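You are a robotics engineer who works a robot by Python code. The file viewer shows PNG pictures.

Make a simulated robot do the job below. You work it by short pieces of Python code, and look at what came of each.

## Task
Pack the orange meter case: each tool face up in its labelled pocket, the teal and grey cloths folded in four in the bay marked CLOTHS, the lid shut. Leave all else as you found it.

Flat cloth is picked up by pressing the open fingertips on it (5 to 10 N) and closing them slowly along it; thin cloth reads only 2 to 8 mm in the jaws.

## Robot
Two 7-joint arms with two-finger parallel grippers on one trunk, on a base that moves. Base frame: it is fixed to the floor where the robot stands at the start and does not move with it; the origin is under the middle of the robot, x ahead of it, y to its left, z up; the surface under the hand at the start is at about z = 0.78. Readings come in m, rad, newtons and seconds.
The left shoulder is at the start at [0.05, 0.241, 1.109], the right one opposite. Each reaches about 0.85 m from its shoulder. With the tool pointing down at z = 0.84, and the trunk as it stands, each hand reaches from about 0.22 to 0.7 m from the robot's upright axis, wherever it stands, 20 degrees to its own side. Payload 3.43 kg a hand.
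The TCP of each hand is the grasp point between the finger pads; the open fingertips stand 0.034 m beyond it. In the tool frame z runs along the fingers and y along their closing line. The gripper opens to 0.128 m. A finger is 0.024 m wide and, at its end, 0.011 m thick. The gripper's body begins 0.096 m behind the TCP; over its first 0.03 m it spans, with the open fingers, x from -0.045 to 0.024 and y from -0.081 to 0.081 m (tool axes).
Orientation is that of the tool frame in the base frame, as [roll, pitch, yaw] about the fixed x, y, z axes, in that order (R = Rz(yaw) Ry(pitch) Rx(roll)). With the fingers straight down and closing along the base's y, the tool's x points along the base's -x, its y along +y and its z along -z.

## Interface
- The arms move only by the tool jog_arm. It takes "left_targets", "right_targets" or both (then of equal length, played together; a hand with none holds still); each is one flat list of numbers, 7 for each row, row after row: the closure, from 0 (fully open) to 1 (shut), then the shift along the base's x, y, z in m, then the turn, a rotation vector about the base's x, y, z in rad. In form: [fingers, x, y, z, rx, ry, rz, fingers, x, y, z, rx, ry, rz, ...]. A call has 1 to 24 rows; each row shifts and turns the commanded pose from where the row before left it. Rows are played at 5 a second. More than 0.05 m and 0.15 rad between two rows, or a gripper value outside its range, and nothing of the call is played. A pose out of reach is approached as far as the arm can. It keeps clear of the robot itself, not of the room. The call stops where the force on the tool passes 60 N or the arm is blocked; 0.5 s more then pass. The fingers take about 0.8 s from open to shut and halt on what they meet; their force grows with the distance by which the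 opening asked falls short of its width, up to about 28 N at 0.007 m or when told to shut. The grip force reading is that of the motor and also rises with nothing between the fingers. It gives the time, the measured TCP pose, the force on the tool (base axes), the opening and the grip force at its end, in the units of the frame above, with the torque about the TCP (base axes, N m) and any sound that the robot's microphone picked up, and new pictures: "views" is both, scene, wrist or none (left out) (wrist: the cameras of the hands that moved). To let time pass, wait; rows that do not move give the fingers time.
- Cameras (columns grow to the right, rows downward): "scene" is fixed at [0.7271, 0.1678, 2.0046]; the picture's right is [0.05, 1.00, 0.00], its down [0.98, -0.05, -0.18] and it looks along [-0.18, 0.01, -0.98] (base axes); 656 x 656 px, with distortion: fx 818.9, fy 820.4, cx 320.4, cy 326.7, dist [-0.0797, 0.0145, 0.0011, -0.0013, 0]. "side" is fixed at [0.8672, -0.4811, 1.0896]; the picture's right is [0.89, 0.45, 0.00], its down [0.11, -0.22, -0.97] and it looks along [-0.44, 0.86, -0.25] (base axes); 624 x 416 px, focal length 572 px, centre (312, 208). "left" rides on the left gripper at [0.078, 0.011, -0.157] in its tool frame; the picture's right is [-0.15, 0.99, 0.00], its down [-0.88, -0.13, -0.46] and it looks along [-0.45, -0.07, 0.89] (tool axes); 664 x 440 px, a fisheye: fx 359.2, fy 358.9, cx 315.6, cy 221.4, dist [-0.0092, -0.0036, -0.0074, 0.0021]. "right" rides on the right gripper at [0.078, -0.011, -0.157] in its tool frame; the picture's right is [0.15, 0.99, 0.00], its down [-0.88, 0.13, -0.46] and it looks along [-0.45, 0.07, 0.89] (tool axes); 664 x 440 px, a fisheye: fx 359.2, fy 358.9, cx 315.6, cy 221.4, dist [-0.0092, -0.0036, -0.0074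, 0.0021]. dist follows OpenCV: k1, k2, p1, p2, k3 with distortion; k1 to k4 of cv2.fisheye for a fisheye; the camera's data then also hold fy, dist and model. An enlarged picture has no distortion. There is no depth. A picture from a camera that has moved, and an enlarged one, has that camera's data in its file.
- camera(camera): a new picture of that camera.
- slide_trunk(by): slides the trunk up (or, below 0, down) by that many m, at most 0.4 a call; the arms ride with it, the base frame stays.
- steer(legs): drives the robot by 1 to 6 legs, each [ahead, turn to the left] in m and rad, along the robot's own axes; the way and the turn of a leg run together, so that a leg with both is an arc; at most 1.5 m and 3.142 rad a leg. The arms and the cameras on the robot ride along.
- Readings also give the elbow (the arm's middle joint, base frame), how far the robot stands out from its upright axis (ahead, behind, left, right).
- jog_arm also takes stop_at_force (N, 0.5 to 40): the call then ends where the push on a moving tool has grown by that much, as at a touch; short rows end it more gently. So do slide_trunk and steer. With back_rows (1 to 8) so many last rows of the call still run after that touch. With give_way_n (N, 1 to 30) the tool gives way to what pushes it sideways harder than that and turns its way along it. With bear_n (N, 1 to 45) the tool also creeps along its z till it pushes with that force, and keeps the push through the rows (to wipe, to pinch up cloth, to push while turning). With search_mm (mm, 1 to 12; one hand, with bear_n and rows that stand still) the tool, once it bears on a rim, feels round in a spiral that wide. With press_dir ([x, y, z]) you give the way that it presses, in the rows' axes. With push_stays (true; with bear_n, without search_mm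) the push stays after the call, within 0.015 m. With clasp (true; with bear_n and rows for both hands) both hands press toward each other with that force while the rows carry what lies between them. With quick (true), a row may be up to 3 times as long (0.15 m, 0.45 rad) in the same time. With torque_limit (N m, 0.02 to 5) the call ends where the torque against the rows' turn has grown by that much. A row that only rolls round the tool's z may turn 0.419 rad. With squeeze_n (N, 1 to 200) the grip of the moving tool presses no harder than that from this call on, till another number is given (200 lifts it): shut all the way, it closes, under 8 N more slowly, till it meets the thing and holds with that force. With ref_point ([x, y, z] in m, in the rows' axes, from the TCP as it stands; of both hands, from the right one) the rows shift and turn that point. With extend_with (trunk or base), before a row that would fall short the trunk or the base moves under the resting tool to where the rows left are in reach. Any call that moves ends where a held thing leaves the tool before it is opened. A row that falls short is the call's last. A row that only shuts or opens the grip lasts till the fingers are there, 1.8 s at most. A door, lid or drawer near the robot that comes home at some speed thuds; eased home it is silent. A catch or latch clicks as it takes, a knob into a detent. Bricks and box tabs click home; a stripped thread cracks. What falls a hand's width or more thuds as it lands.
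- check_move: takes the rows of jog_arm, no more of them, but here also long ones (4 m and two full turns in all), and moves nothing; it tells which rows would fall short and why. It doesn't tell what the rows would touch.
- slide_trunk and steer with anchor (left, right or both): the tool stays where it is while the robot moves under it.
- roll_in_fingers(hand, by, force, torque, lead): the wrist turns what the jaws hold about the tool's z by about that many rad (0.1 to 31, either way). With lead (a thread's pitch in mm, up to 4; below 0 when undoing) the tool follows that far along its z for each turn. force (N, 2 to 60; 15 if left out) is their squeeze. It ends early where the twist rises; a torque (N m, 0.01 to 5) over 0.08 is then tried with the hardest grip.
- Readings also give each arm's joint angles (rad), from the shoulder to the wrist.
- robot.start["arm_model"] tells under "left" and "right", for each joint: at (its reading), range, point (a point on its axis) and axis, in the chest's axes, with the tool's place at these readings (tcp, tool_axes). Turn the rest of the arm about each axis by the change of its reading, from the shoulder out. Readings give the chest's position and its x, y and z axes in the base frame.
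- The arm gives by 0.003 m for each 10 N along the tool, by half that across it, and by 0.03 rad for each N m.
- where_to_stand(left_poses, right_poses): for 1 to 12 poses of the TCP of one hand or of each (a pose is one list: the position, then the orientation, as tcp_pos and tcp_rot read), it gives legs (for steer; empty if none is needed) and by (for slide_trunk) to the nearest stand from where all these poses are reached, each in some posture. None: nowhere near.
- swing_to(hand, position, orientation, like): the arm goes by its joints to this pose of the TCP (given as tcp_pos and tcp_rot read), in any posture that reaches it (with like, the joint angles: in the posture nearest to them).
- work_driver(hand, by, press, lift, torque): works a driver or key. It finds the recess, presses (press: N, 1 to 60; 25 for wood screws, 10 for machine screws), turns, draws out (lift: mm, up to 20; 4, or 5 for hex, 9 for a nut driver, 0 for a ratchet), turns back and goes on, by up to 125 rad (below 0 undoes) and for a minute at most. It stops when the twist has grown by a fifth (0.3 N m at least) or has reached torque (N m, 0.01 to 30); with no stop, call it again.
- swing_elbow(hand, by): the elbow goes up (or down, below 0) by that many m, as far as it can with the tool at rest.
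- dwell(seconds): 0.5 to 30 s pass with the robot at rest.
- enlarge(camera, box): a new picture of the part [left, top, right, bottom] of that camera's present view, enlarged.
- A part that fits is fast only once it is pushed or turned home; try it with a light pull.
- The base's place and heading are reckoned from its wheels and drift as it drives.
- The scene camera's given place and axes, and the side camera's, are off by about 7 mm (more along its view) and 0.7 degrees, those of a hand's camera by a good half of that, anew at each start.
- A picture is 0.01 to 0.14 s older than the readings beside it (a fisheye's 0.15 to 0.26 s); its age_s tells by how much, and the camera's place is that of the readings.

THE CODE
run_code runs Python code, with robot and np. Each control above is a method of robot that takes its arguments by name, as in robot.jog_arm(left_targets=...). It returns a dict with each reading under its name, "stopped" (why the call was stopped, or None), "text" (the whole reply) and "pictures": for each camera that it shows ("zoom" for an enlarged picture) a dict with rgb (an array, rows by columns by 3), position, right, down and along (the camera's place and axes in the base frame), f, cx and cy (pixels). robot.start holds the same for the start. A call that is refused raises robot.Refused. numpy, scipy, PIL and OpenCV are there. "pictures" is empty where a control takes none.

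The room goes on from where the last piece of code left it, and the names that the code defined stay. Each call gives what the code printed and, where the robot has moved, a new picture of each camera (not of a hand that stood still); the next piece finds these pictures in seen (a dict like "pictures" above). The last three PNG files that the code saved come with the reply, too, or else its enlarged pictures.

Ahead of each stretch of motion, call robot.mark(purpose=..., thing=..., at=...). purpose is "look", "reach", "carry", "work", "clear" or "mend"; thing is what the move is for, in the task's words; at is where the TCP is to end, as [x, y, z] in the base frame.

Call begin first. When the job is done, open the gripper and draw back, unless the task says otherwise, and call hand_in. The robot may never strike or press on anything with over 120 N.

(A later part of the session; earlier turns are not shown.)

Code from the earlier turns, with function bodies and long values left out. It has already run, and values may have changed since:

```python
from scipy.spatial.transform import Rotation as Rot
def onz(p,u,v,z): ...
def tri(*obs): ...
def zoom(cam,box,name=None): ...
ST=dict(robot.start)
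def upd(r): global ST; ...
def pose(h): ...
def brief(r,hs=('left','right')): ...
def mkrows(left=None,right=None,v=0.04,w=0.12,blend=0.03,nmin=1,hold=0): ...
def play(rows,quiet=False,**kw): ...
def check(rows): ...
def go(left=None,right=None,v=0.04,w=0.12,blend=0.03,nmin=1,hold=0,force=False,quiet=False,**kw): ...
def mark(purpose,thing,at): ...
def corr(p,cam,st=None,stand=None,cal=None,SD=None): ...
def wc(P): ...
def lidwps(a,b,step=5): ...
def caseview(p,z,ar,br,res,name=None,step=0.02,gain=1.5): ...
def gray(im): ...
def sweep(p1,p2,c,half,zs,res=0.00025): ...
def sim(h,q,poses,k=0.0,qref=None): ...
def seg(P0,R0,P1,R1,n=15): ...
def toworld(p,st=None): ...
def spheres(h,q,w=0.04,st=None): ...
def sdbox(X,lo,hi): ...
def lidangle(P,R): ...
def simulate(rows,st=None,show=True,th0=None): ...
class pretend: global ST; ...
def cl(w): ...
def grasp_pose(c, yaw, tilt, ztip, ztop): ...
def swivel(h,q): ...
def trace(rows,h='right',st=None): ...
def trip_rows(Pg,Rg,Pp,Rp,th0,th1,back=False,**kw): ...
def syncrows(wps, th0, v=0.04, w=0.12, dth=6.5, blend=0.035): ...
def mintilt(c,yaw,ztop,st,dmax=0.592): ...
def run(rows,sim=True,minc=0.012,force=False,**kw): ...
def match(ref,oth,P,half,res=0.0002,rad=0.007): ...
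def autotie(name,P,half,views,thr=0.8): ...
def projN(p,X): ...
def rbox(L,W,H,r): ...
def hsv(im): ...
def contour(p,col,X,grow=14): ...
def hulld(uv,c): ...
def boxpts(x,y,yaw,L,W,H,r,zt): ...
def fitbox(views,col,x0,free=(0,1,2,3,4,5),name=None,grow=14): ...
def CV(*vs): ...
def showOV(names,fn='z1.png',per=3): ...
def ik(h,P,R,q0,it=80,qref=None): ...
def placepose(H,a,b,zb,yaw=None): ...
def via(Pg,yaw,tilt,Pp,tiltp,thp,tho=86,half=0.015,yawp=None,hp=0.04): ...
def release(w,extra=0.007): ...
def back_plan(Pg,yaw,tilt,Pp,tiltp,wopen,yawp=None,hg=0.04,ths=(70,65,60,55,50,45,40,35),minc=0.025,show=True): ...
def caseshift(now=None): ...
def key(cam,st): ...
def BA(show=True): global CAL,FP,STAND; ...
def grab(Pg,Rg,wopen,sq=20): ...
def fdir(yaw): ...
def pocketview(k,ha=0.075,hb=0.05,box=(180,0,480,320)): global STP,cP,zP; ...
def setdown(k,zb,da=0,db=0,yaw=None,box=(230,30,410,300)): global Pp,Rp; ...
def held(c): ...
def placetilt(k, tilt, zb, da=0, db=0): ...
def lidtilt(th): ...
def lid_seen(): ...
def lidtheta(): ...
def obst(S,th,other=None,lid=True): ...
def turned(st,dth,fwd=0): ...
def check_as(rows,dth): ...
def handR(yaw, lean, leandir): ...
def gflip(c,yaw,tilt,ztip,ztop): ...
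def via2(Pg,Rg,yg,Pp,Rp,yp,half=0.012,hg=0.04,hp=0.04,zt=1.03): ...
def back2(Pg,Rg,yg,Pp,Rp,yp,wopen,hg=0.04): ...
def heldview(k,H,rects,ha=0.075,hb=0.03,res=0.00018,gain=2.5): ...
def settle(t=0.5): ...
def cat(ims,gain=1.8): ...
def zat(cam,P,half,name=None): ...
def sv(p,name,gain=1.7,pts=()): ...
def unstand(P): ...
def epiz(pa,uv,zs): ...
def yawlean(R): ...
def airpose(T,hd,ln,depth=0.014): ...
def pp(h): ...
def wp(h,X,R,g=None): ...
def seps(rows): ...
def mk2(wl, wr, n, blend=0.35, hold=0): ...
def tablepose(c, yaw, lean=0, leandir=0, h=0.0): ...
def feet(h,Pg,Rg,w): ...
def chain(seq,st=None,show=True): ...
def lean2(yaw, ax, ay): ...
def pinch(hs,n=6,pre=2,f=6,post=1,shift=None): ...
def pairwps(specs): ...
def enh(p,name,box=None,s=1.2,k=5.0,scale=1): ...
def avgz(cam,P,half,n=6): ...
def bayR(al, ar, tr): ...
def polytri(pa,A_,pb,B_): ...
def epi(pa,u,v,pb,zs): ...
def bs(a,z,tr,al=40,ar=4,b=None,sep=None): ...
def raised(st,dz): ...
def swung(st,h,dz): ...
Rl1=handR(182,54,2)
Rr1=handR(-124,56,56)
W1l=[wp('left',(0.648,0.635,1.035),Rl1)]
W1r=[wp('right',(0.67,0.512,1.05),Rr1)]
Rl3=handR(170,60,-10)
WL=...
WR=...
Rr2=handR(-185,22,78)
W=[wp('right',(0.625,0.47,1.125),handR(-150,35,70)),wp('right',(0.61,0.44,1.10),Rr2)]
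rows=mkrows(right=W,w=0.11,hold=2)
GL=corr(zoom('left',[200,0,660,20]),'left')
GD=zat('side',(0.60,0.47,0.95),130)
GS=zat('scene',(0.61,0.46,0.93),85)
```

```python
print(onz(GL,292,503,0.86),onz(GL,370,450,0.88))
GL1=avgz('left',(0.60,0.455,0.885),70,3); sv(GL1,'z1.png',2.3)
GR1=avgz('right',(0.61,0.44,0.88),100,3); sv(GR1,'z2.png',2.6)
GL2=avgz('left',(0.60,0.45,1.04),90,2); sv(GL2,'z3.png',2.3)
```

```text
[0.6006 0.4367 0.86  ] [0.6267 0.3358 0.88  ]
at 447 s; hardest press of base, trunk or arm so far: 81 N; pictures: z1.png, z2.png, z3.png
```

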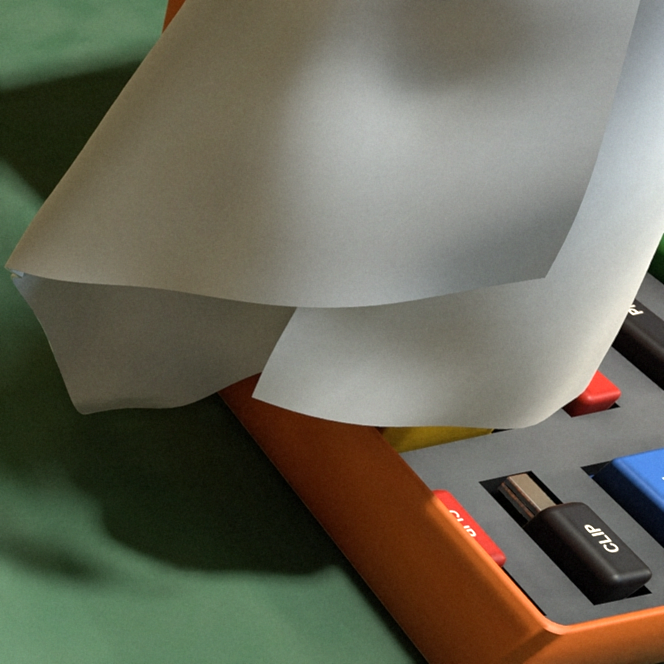

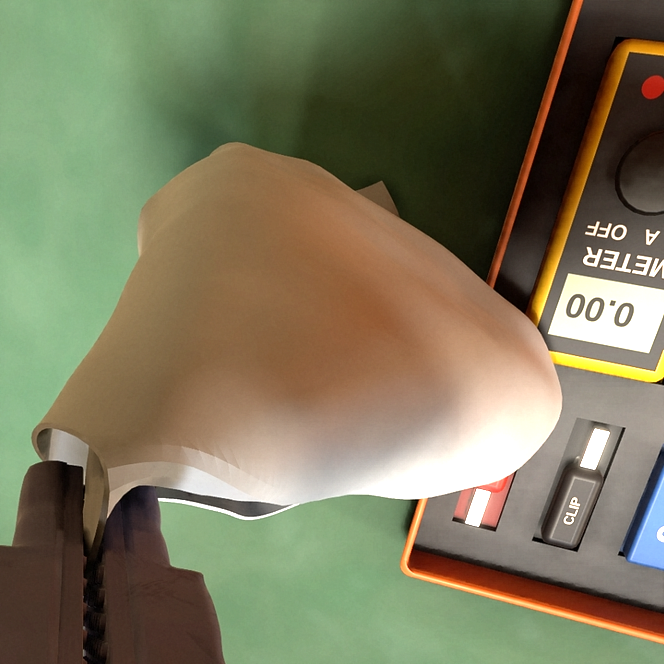

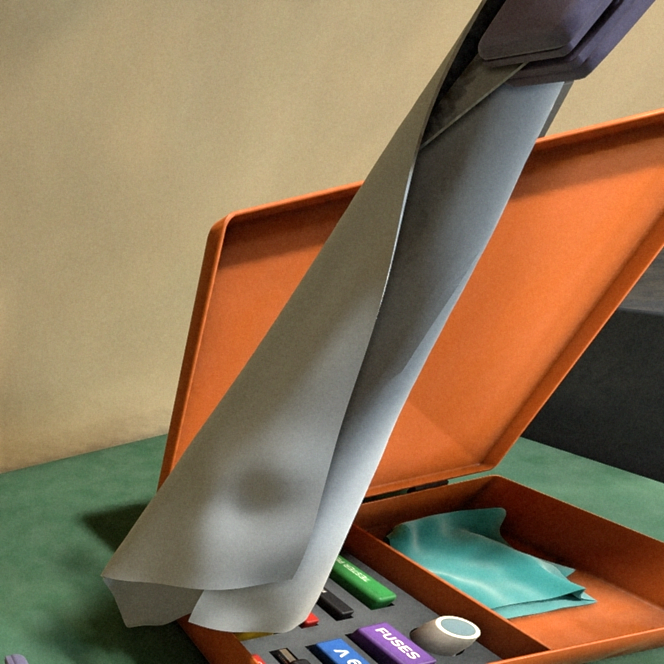

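```python
print([onz(GL1,253,398,z).round(3) for z in(0.85,0.86,0.87,0.88)],GL1['position'])
T=np.array([0.60,0.44,0.868]); Pk,Rk=airpose(T,-62,78,0.012)
mark('reach','grey cloth',Pk)
rows=mkrows(left=[((0.525,0.63,0.92),handR(145,68,-35)),(Pk-Rk[:,2]*0.125+[0,0,-0.01],Rk,cl(0.045))])
r=run(rows,minc=0.02); settle()
GL3=avgz('left',T+[0,0,0.01],105,3); sv(GL3,'z1.png',2.4,[onz(GL1,253,398,z) for z in(0.85,0.86,0.87,0.88,0.89)])
GD=zat('side',(0.60,0.47,0.90),90); sv(GD,'z2.png',1.7)
```

```text
[array([0.622, 0.425, 0.85 ]), array([0.614, 0.435, 0.86 ]), array([0.607, 0.445, 0.87 ]), array([0.599, 0.455, 0.88 ])] [0.4382 0.6674 1.0972]
rows 10 ikerr 0.0 margin {'left': np.float64(0.58)} {'Lwall': (0.006, 'wrist', 9, 105)} elbowR [0.59  0.069 1.225] elbowL [0.201 0.646 1.093]
Traceback (most recent call last):
  File "code207", line 5, in <module>
    r=run(rows,minc=0.02); settle()
  File "code29", line 19, in run
    if bad and not force: raise RuntimeError(('too near',bad))
                          ^^^^^^^^^^^^^^^^^^^^^^^^^^^^^^^^^^^^
RuntimeError: ('too near', {'Lwall': (0.006, 'wrist', 9, 105)})
at 447 s; hardest press of base, trunk or arm so far: 81 N; pictures: none, as the robot has not moved
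```

```python
T=np.array([0.605,0.44,0.872]); Pk,Rk=airpose(T,-52,78,0.012)
mark('reach','grey cloth',Pk)
rows=mkrows(left=[((0.53,0.60,0.925),handR(148,68,-32)),(Pk-Rk[:,2]*0.10+[0,0,-0.008],Rk,cl(0.045))])
r=run(rows,minc=0.02); settle()
GL3=avgz('left',T+[0,0,0.01],105,3); sv(GL3,'z1.png',2.4,[onz(GL1,253,398,z) for z in(0.85,0.86,0.87,0.88,0.89)])
GD=zat('side',(0.60,0.47,0.90),90); sv(GD,'z2.png',1.7)
```

```text
rows 9 ikerr 0.0 margin {'left': np.float64(0.69)} {'Lwall': (0.058, 'wrist', 5, 105)} elbowR [0.59  0.069 1.225] elbowL [0.151 0.651 1.108]
t 449.5 stopped: None
  left [0.5311 0.534  0.8889] z [ 0.61 -0.77 -0.2 ] F [3.7, -1.0, 2.1] w 0.0452 g 0.0 elbow [0.154, 0.652, 1.115] q [ 1.31  1.26 -1.95  1.44  0.12  1.06 -2.18]
   ["left joints allow a turn about the tool's z of: [0.873, -5.411]", 'hardest press of base, trunk or arm so far: 81 N', 'stops so far: 1']
at 450 s; hardest press of base, trunk or arm so far: 81 N; pictures: scene, left, side, z1.png, z2.png
```

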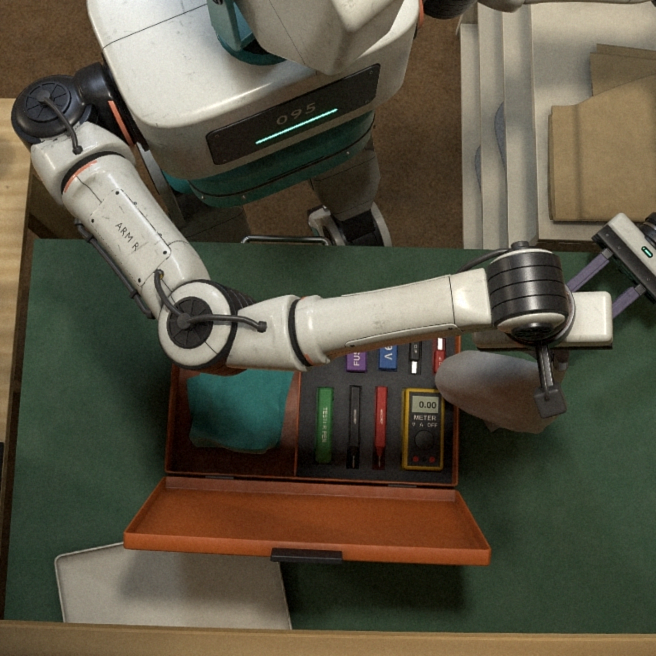

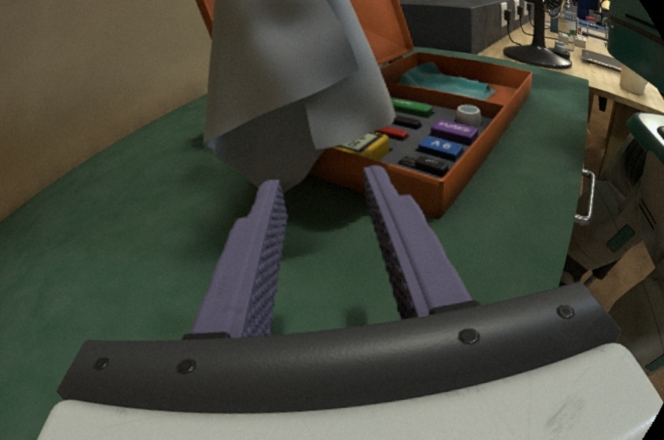

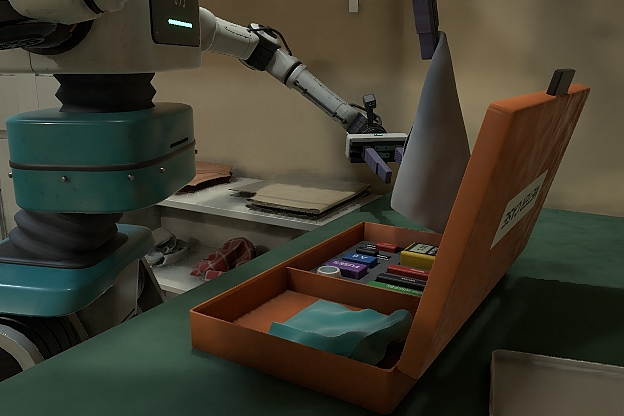

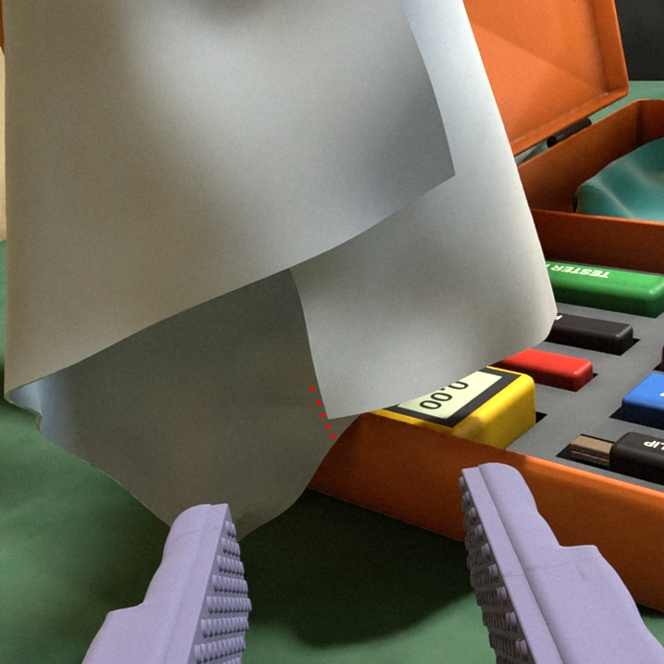

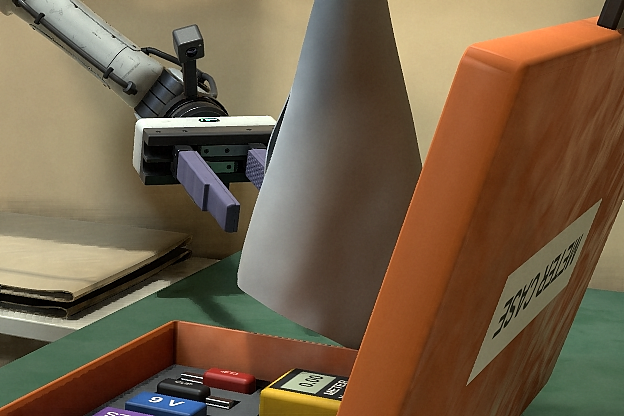

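```python
print('K2',tri((GL1,253,398),(GL3,328,419)),'K4',tri((GL1,546,277),(GL3,455,175)))
polytri(GL3,[(380,409),(430,394),(480,372),(530,345)],GL1,[(253,398),(290,411),(340,421),(400,427),(470,429),(530,428),(560,412),(590,390)])
print('outer bottom edge'); polytri(GL3,[(400,205),(350,240),(292,267),(200,305),(100,350),(10,392)],GL1,[(546,277),(470,288),(400,300),(330,307),(250,301),(170,292),(100,283),(20,274)])
```

```text
K2 (array([0.61  , 0.44  , 0.8655]), [0.0004, 0.0004]) K4 (array([0.5747, 0.4195, 0.9276]), [0.0001, 0.0001])
(380, 409) [0.5969 0.4319 0.8672] 0.0001
(430, 394) [0.5872 0.4204 0.868 ] 0.0001
(480, 372) [0.5775 0.4084 0.8708] 0.0001
(530, 345) [0.5679 0.3968 0.8752] 0.0
outer bottom edge
(400, 205) [0.5797 0.4366 0.9258] 0.0
(350, 240) [0.5866 0.4484 0.9213] 0.0
(292, 267) [0.5938 0.4619 0.9193] 0.0001
(200, 305) [0.6119 0.4761 0.9138] 0.0001
(100, 350) [0.6375 0.4889 0.9045] 0.0001
(10, 392) [0.6588 0.5026 0.897 ] 0.0016
at 450 s; hardest press of base, trunk or arm so far: 81 N; pictures: none, as the robot has not moved
```

```python
K2=np.array([0.610,0.440,0.8655]); p0=pp('right'); Rz=Rot.from_euler('z',38,degrees=True).as_matrix(); p1=np.array([0.575,0.432,1.105])
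Rr3=Rz@pose('right')[1]; K2n=p1+Rz@(K2-p0); print(p0,K2n)
fd=np.array([np.cos(np.radians(-105)),np.sin(np.radians(-105)),0])
T=K2n+fd*0.011+[0,0,0.012]; Pk,Rk=airpose(T,-74,82,0.012)
mark('reach','grey cloth',Pk)
rows=mkrows(left=[(Pk-Rk[:,2]*0.065+[0,0,-0.012],Rk,cl(0.038))],right=[wp('right',p1,Rr3)],w=0.09,hold=2)
r=run(rows,minc=0.015); settle(0.8)
GL4=avgz('left',T+[0,0,0.01],115,3); sv(GL4,'z1.png',2.4,[K2n,T])
GD=zat('side',(0.575,0.45,0.89),90); sv(GD,'z2.png',1.7,[K2n])
GS=zat('scene',(0.58,0.46,0.88),70); sv(GS,'z3.png',1.5,[K2n])
```

```text
[0.6092 0.4399 1.1006] [0.5756 0.4325 0.8699]
rows 11 ikerr 0.0 margin {'left': np.float64(0.47), 'right': np.float64(0.21)} {'Lwall': (0.047, 'wrist', 6, 105)} elbowR [0.585 0.074 1.232] elbowL [0.258 0.631 1.083]
t 452.3 stopped: None
  left [0.5494 0.5044 0.8828] z [ 0.27 -0.95 -0.14] F [2.1, 0.6, 1.9] w 0.0382 g 0.2 elbow [0.255, 0.632, 1.082] q [ 1.26  0.91 -1.92  0.99  0.04  1.53 -2.18]
  right [0.5795 0.4239 1.129 ] z [-0.17  0.33 -0.93] F [0.6, -0.3, 2.0] w 0.002 g 27.8 elbow [0.587, 0.076, 1.218] q [ 1.77 -0.19 -1.11  0.93 -1.48  1.68  1.  ]
   ["left joints allow a turn about the tool's z of: [0.873, -5.411]", "right joints allow a turn about the tool's z of: [1.92, -4.014]", 'hardest press of base, trunk or arm so far: 81 N', 'stops so far: 1']
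at 455 s; hardest press of base, trunk or arm so far: 81 N; pictures: scene, right, left, side, z1.png, z2.png, z3.png
```

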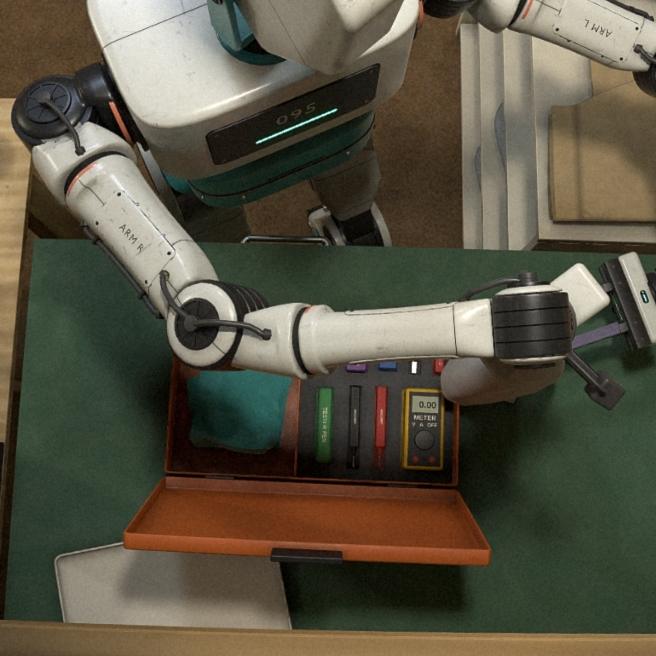

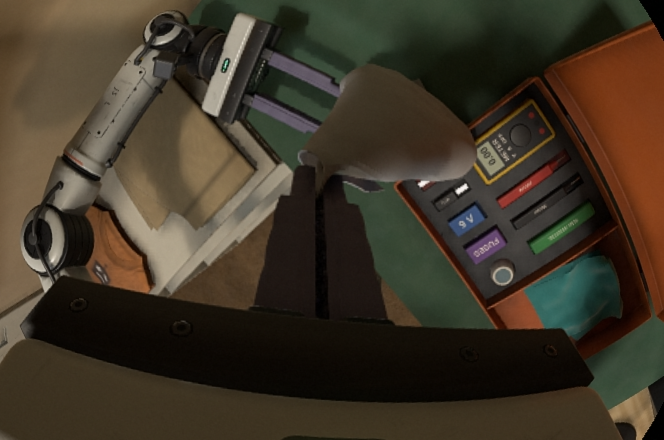

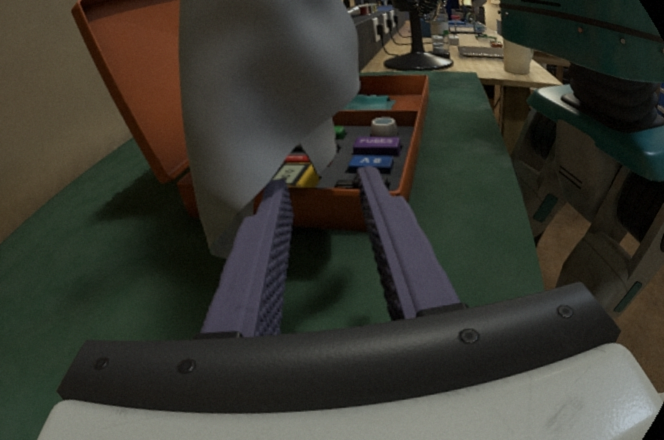

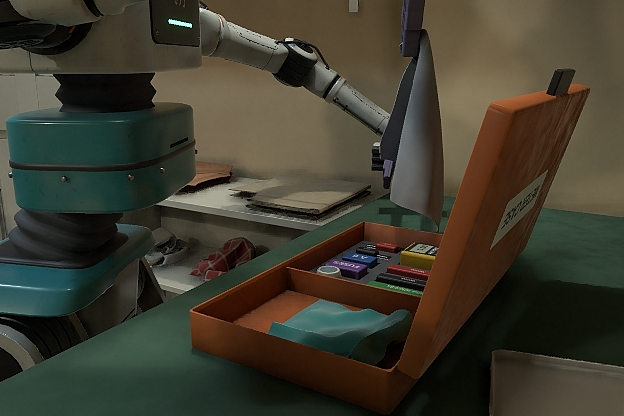

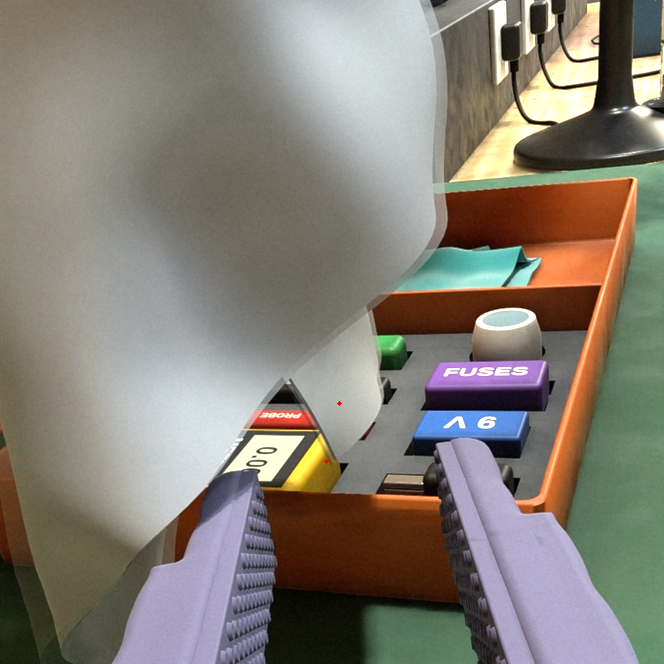

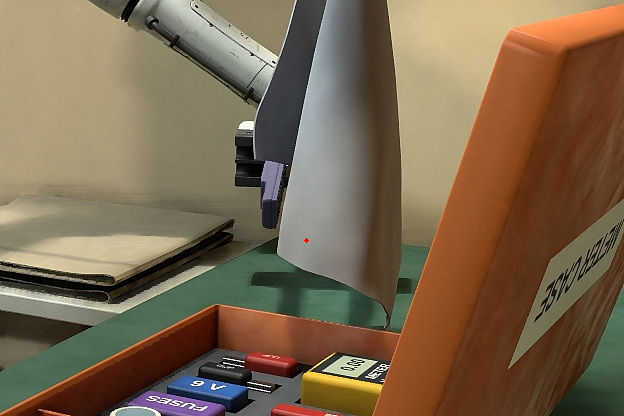

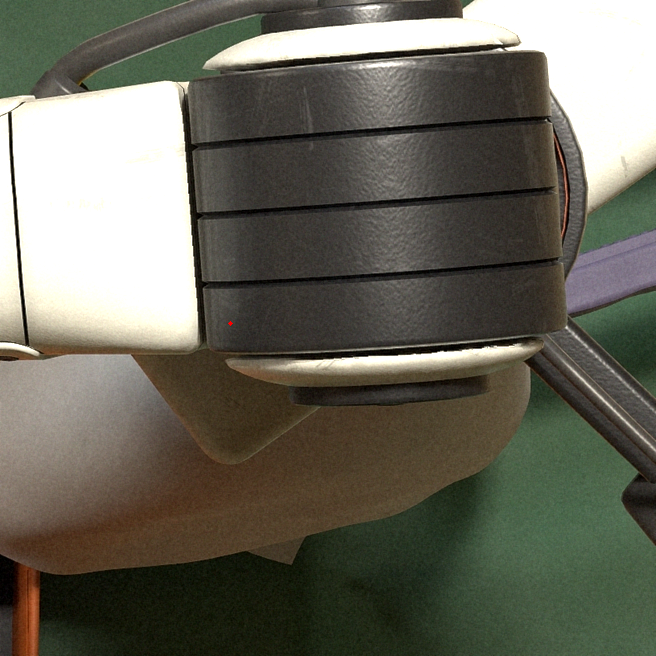

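```python
side=Rk[:,1]*np.sign(Rk[0,1])*-0.002
r=go(left=[(Pk-Rk[:,2]*0.02+[0,0,-0.012]+side,Rk),(Pk+Rk[:,2]*0.002+[0,0,-0.004]+side,Rk)],v=0.016,blend=0.008,hold=1); settle()
GL4=zat('left',T+[0,0,0.005],110); sv(GL4,'z1.png',2.4,[K2n,T])
GD=zat('side',(0.575,0.45,0.89),90); sv(GD,'z2.png',1.7,[K2n])
```

```text
t 456.6 stopped: None
  left [0.5654 0.4405 0.8804] z [ 0.27 -0.95 -0.14] F [3.1, 1.1, 1.2] w 0.0382 g 0.0 elbow [0.258, 0.632, 1.087] q [ 1.3   0.91 -1.95  1.22  0.06  1.31 -2.17]
   ["left joints allow a turn about the tool's z of: [1.047, -5.411]", 'hardest press of base, trunk or arm so far: 81 N', 'stops so far: 1']
at 457 s; hardest press of base, trunk or arm so far: 81 N; pictures: scene, left, side, z1.png, z2.png
```

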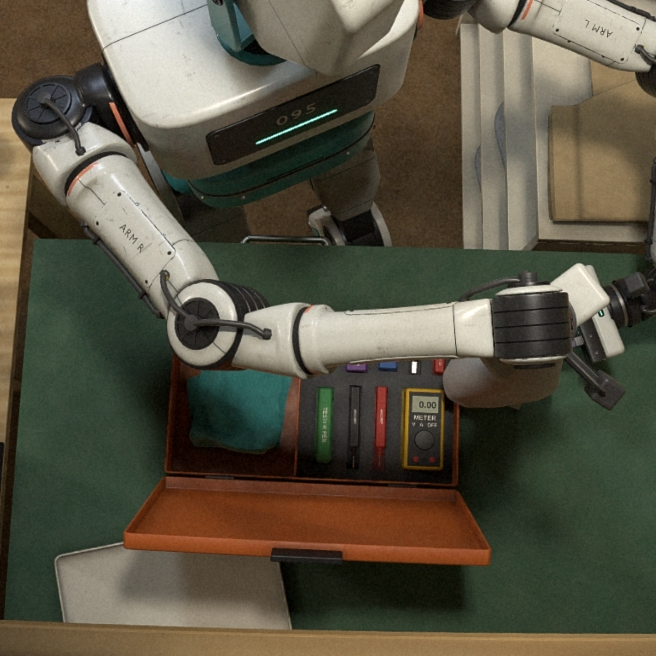

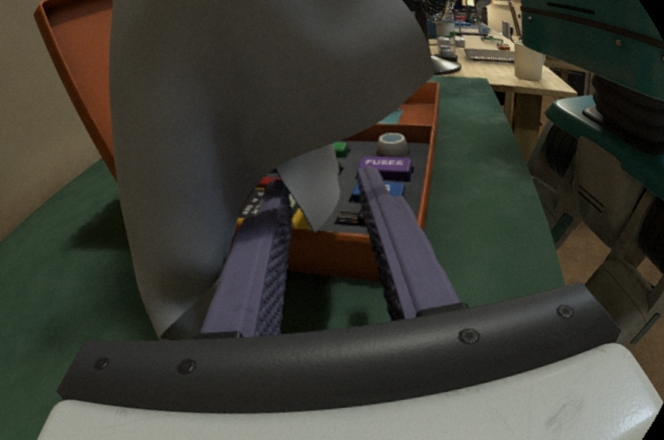

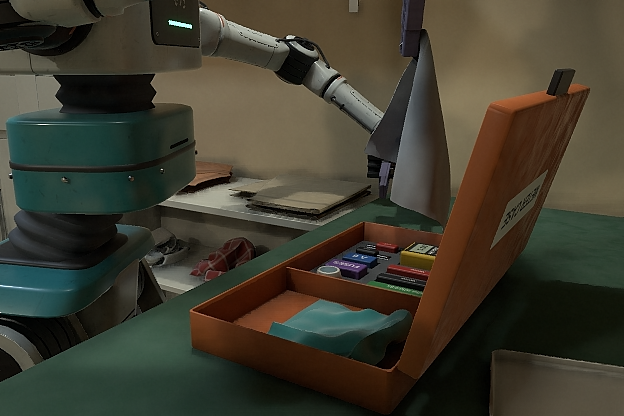

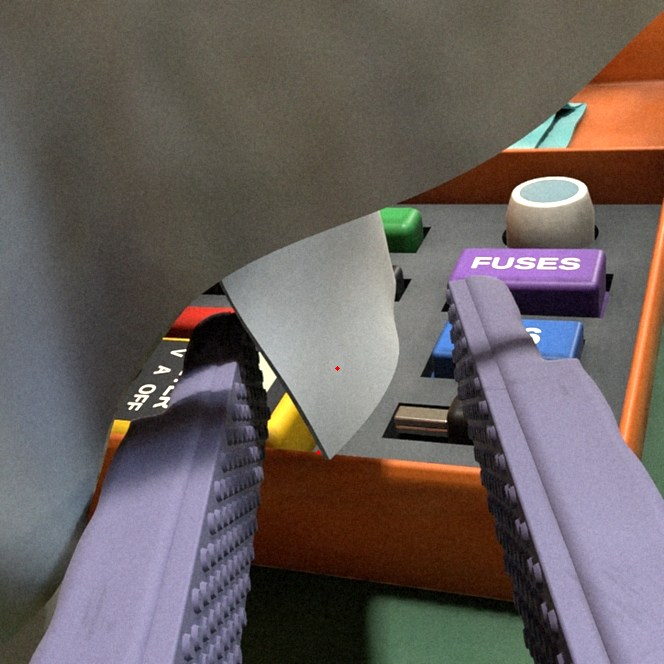

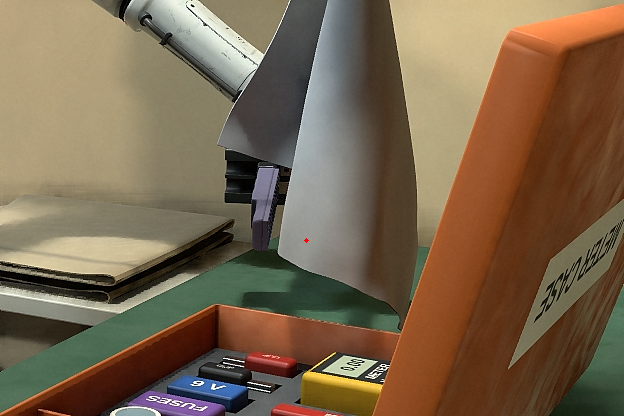

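```python
r=play({'left':np.array([[1]+[0]*6,[1]+[0]*6],float)},squeeze_n=200)
print(pp('left'),pp('right'),np.linalg.norm(pp('left')-pp('right')))
Rr4=handR(-140,24,100)
WL=[wp('left',(0.52,0.445,0.905),handR(112,74,-68)),wp('left',(0.475,0.50,0.99),handR(125,52,-55))]
WR=[wp('right',(0.60,0.428,1.09),handR(-145,23,110)),wp('right',(0.645,0.42,1.04),Rr4)]
rows=mk2(WL,WR,10,hold=1); print(seps(rows))
if ST['left_width']>0.0008:
    mark('work','grey cloth',WL[-1][0]); r=run(rows,minc=0.02); settle(0.6)
GD=zat('side',(0.56,0.46,0.93),130); sv(GD,'z2.png',1.7)
GL=corr(zoom('left',[90,0,590,20]),'left'); sv(GL,'z1.png',2.0)
```

```text
t 458.4 stopped: None
  left [0.5654 0.4407 0.8804] z [ 0.27 -0.95 -0.14] F [3.2, 1.1, 1.9] w 0.002 g 28.0 elbow [0.258, 0.632, 1.087] q [ 1.3   0.91 -1.95  1.22  0.06  1.31 -2.17]
   ["left joints allow a turn about the tool's z of: [1.047, -5.411]", 'hardest press of base, trunk or arm so far: 81 N', 'stops so far: 1']
[0.5724 0.4159 0.8766] [0.5753 0.4326 1.1049] 0.2288386568491235
[0.222 0.211 0.203 0.194 0.185 0.179 0.178 0.183 0.19  0.194 0.194]
rows 11 ikerr 0.0 margin {'left': np.float64(0.53), 'right': np.float64(0.22)} {} elbowR [0.617 0.038 1.182] elbowL [0.059 0.636 1.148]
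t 461.5 stopped: None
  left [0.4634 0.5167 1.0055] z [ 0.45 -0.65 -0.61] F [6.2, -1.9, 2.5] w 0.002 g 28.0 elbow [0.057, 0.635, 1.148] q [ 1.85  1.6  -1.84  1.94 -0.75  1.14 -1.19]
  right [0.6469 0.4097 1.0637] z [-0.07  0.4  -0.91] F [-3.6, -0.7, 1.5] w 0.002 g 28.1 elbow [0.618, 0.037, 1.175] q [ 1.62 -0.03 -1.18  1.08 -1.6   1.53  0.8 ]
   ["left joints allow a turn about the tool's z of: [1.745, -4.189]", "right joints allow a turn about the tool's z of: [2.269, -3.665]", 'hardest press of base, trunk or arm so far: 81 N', 'stops so far: 1']
at 464 s; hardest press of base, trunk or arm so far: 81 N; pictures: scene, right, left, side, z2.png, z1.png
```

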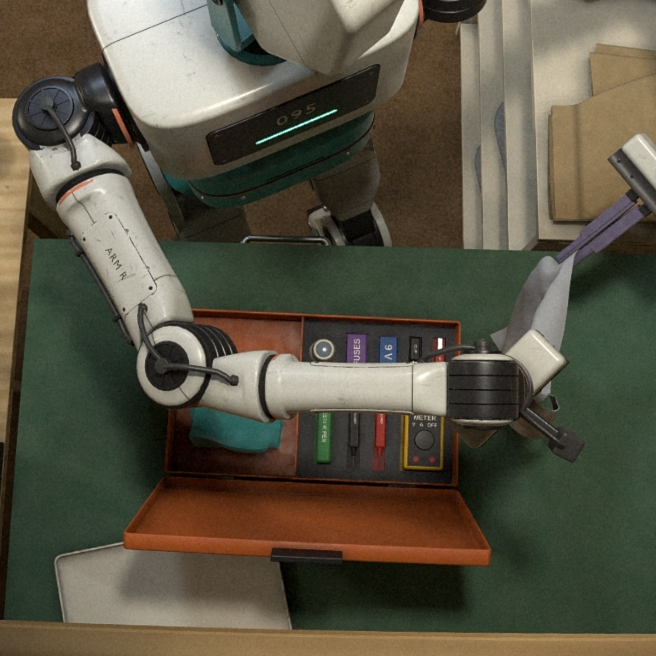

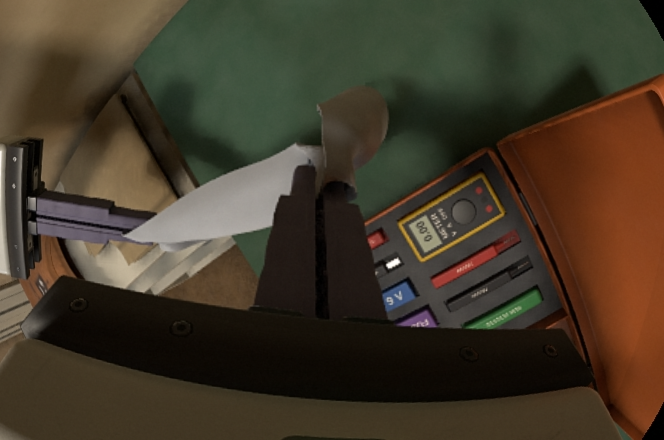

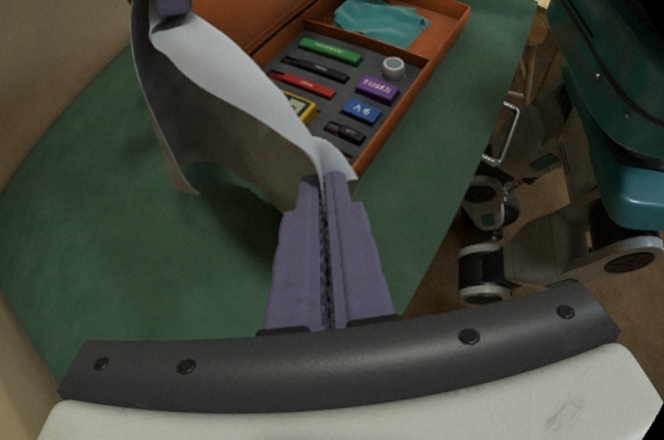

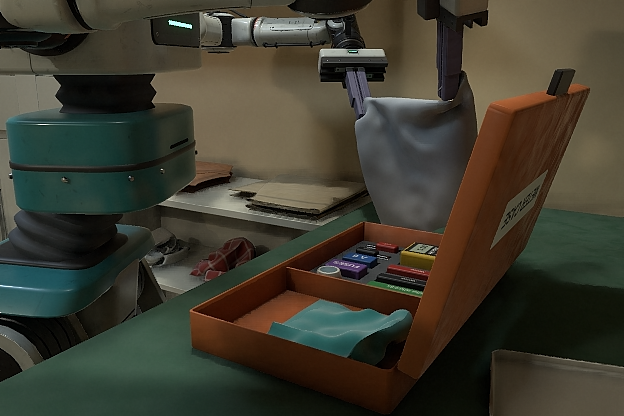

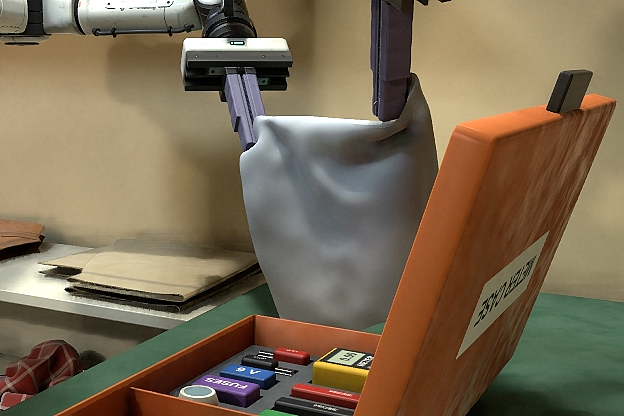

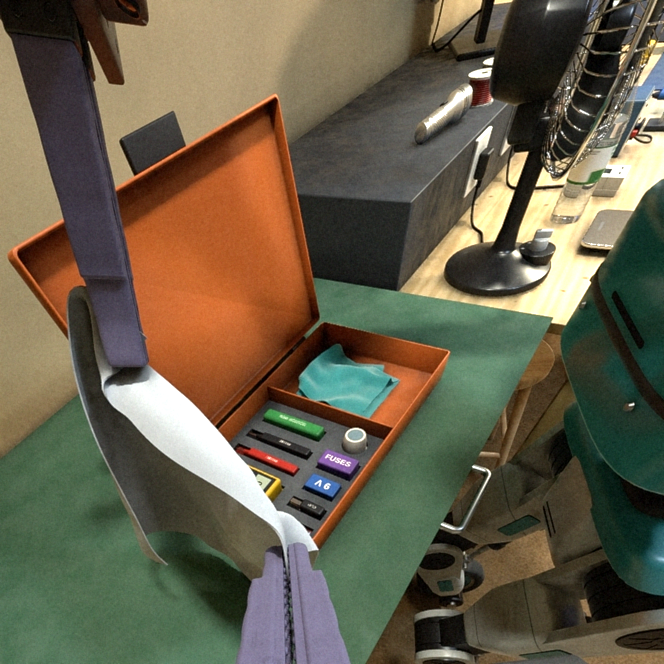

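```python
Rl4=handR(80,18,70)
Rw=handR(-105,58,75)
WL=[wp('left',(0.50,0.55,1.03),handR(105,25,-70)),wp('left',(0.57,0.61,1.065),Rl4)]
WR=[wp('right',(0.635,0.385,1.045),Rr4,cl(0.035)),wp('right',(0.57,0.385,0.93),Rw,cl(0.045))]
st=chain([(WL,WR)]); print(np.round(st['left_joint angles'],2),np.round(st['right_joint angles'],2))
rows=mkrows(left=WL,right=WR); print(check(rows))
```

```text
rows 14 ikerr 0.0 margin {'left': np.float64(0.33), 'right': np.float64(0.18)} {'Llshelf': (-0.019, 'elbow', 13, 105)} elbowR [ 0.634 -0.1    1.042] elbowL [0.254 0.612 1.276]
[ 2.2   0.82 -1.95  1.58 -1.47  1.65 -1.46] [ 1.19  0.41 -1.49  2.11 -2.68  0.97  0.95]
every row is in reach
at 467 s; hardest press of base, trunk or arm so far: 81 N; pictures: scene, side
```

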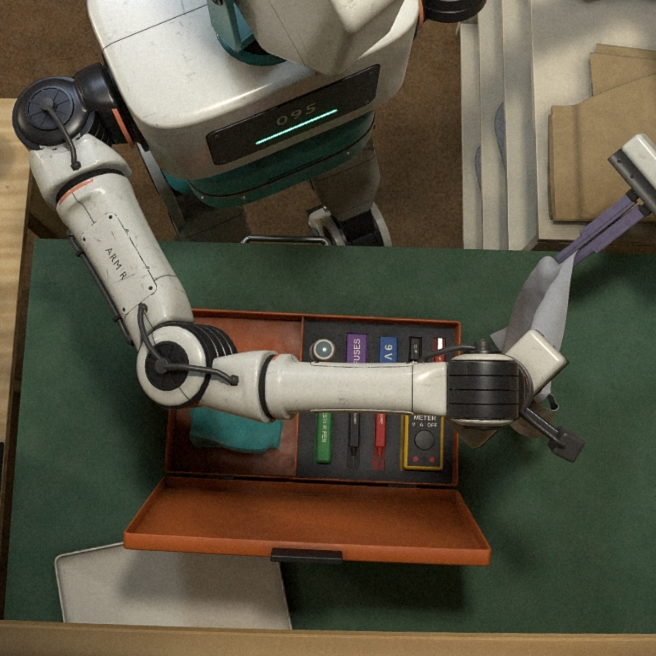

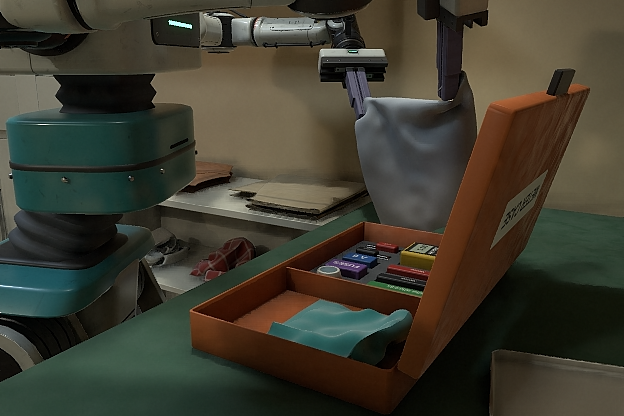

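```python
for X,Rl4 in(((0.63,0.58,1.04),handR(72,15,55)),((0.65,0.56,1.04),handR(72,20,45)),((0.62,0.58,1.03),handR(75,10,40))):
    WL=[wp('left',(0.53,0.54,1.02),handR(105,25,-55)),wp('left',X,Rl4)]
    WR=[wp('right',(0.635,0.375,1.045),Rr4,cl(0.035)),wp('right',(0.575,0.38,0.935),Rw,cl(0.045))]
    st=chain([(WL,WR)]); print(np.round(st['left_joint angles'],2),np.round(st['right_joint angles'],2))
```

```text
rows 14 ikerr 0.0 margin {'left': np.float64(0.43), 'right': np.float64(0.21)} {'Llshelf': (-0.003, 'elbow', 13, 105)} elbowR [ 0.635 -0.107  1.043] elbowL [0.301 0.599 1.26 ]
[ 2.05  0.7  -1.86  1.42 -1.47  1.58 -1.59] [ 1.19  0.43 -1.47  2.12 -2.65  0.97  0.92]
rows 14 ikerr 0.0 margin {'left': np.float64(0.5), 'right': np.float64(0.21)} {'Llshelf': (-0.005, 'elbow', 13, 105)} elbowR [ 0.635 -0.107  1.043] elbowL [0.303 0.597 1.262]
[ 2.05  0.69 -1.86  1.51 -1.53  1.49 -1.49] [ 1.19  0.43 -1.47  2.12 -2.65  0.97  0.92]
rows 13 ikerr 0.0 margin {'left': np.float64(0.44), 'right': np.float64(0.21)} {'Llshelf': (0.006, 'elbow', 12, 105)} elbowR [ 0.635 -0.107  1.043] elbowL [0.292 0.607 1.251]
[ 2.02  0.75 -1.84  1.4  -1.4   1.57 -1.6 ] [ 1.19  0.43 -1.47  2.12 -2.65  0.97  0.92]
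at 467 s; hardest press of base, trunk or arm so far: 81 N; pictures: none, as the robot has not moved
```

```python
X,Rl4=(0.62,0.585,1.045),handR(74,14,55)
WL=[wp('left',(0.53,0.54,1.02),handR(105,25,-55)),wp('left',X,Rl4)]
WR=[wp('right',(0.635,0.375,1.045),Rr4,cl(0.035)),wp('right',(0.575,0.38,0.935),Rw,cl(0.045))]
st=chain([(WL,WR)],swung(ST,'left',-0.09)); print(np.round(st['left_joint angles'],2))
mark('work','grey cloth',WL[-1][0])
r=upd(robot.swing_elbow(hand='left',by=-0.09)); brief(r,['left'])
st=chain([(WL,WR)])
if st is not None and simulate(mkrows(left=WL,right=WR),show=False)[1]['Llshelf'][0]>0.03:
    play({'right':np.array([[cl(0.03)]+[0]*6],float)},quiet=True)
    r=run(mkrows(left=WL,right=WR,hold=1),minc=0.02); settle(1.0)
    GD=zat('side',(0.60,0.53,0.92),130); sv(GD,'z2.png',1.7)
    GR=corr(zoom('right',[90,0,590,100]),'right'); sv(GR,'z1.png',1.8)
    GS=zat('scene',(0.60,0.53,0.90),85); sv(GS,'z3.png',1.5)
```

```text
rows 14 ikerr 0.0001 margin {'left': np.float64(0.07), 'right': np.float64(0.21)} {'Llshelf': (-0.037, 'elbow', 13, 105)} elbowR [ 0.635 -0.107  1.043] elbowL [0.288 0.588 1.294]
[ 2.22  0.67 -2.11  1.43 -1.3   1.47 -1.6 ]
t 468.7 stopped: None
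  left [0.4635 0.5166 1.0051] z [ 0.45 -0.65 -0.61] F [6.1, -1.8, 3.2] w 0.002 g 28.6 elbow [0.057, 0.635, 1.147] q [ 1.87  1.6  -1.86  1.94 -0.75  1.14 -1.19]
   ['left hand out of reach, approached as far as the arm can: row 1', 'hardest press of base, trunk or arm so far: 81 N', 'stops so far: 1']
rows 14 ikerr 0.0 margin {'left': np.float64(0.41), 'right': np.float64(0.21)} {'Llshelf': (-0.005, 'elbow', 13, 105)} elbowR [ 0.635 -0.107  1.043] elbowL [0.293 0.602 1.262]
at 469 s; hardest press of base, trunk or arm so far: 81 N; pictures: scene, side
```

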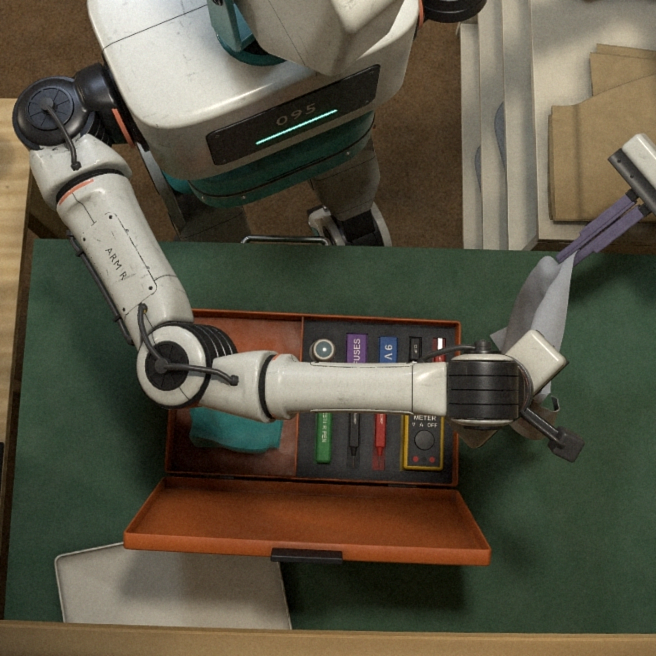

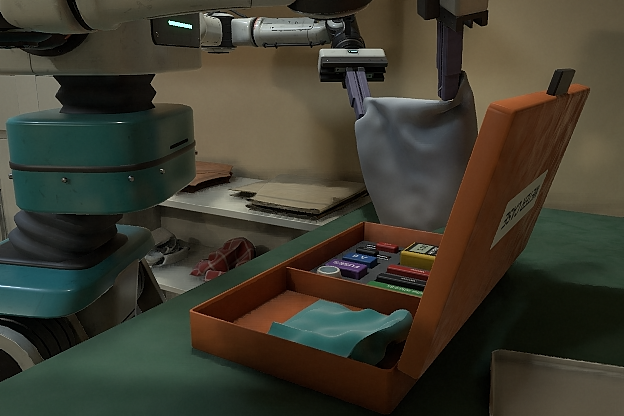

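```python
best=None
for X,Rl4 in(((0.62,0.585,1.02),handR(76,8,20)),((0.63,0.58,1.01),handR(76,10,0)),((0.62,0.59,1.01),handR(78,10,-30)),((0.62,0.59,1.0),handR(78,10,-30))):
    WL=[wp('left',(0.55,0.55,1.0),handR(105,30,-50)),wp('left',X,Rl4)]
    c=simulate(mkrows(left=WL,right=WR))[1]['Llshelf'][0]
    if c>0.025: best=(X,Rl4); break
print(best)
if best:
    mark('work','grey cloth',WL[-1][0])
    play({'right':np.array([[cl(0.03)]+[0]*6],float)},quiet=True)
    r=run(mkrows(left=WL,right=WR,hold=1),minc=0.02); settle(1.0)
    GD=zat('side',(0.60,0.53,0.92),130); sv(GD,'z2.png',1.7)
    GR=corr(zoom('right',[90,0,590,100]),'right'); sv(GR,'z1.png',1.8)
    GS=zat('scene',(0.60,0.53,0.90),85); sv(GS,'z3.png',1.5)
```

```text
rows 13 ikerr 0.0 margin {'left': np.float64(0.47), 'right': np.float64(0.21)} {'Llshelf': (0.01, 'elbow', 12, 105)} elbowR [ 0.635 -0.107  1.043] elbowL [0.289 0.61  1.247]
rows 12 ikerr 0.0 margin {'left': np.float64(0.53), 'right': np.float64(0.21)} {'Llshelf': (0.017, 'elbow', 11, 105)} elbowR [ 0.635 -0.107  1.043] elbowL [0.287 0.613 1.24 ]
rows 12 ikerr 0.0 margin {'left': np.float64(0.5), 'right': np.float64(0.21)} {'Llshelf': (0.023, 'elbow', 11, 105)} elbowR [ 0.635 -0.107  1.043] elbowL [0.282 0.617 1.234]
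rows 12 ikerr 0.0 margin {'left': np.float64(0.52), 'right': np.float64(0.21)} {'Llshelf': (0.027, 'elbow', 11, 105)} elbowR [ 0.635 -0.107  1.043] elbowL [0.282 0.619 1.23 ]
((0.62, 0.59, 1.0), array([[-0.212 , -0.9656,  0.1504],
       [-0.9758,  0.2007, -0.0868],
       [ 0.0537, -0.1651, -0.9848]]))
rows 13 ikerr 0.0 margin {'left': np.float64(0.52), 'right': np.float64(0.21)} {'Llshelf': (0.027, 'elbow', 12, 105)} elbowR [ 0.633 -0.107  1.038] elbowL [0.282 0.619 1.23 ]
t 473.7 stopped: None
  left [0.6162 0.5912 1.0263] z [ 0.15 -0.08 -0.99] F [2.1, -2.3, 0.8] w 0.002 g 28.0 elbow [0.282, 0.619, 1.229] q [ 1.95  0.81 -1.83  1.31 -1.26  1.5  -1.69]
  right [0.5685 0.3587 0.9484] z [ 0.22  0.82 -0.53] F [-0.2, -1.2, 2.8] w 0.045 g 0.0 elbow [0.634, -0.109, 1.041] q [ 1.18  0.44 -1.47  2.13 -2.66  0.98  0.93]
   ["left joints allow a turn about the tool's z of: [1.222, -4.887]", "right joints allow a turn about the tool's z of: [3.142, -4.712]", 'hardest press of base, trunk or arm so far: 81 N', 'stops so far: 1']
at 475 s; hardest press of base, trunk or arm so far: 81 N; pictures: scene, right, left, side, z2.png, z1.png, z3.png
```

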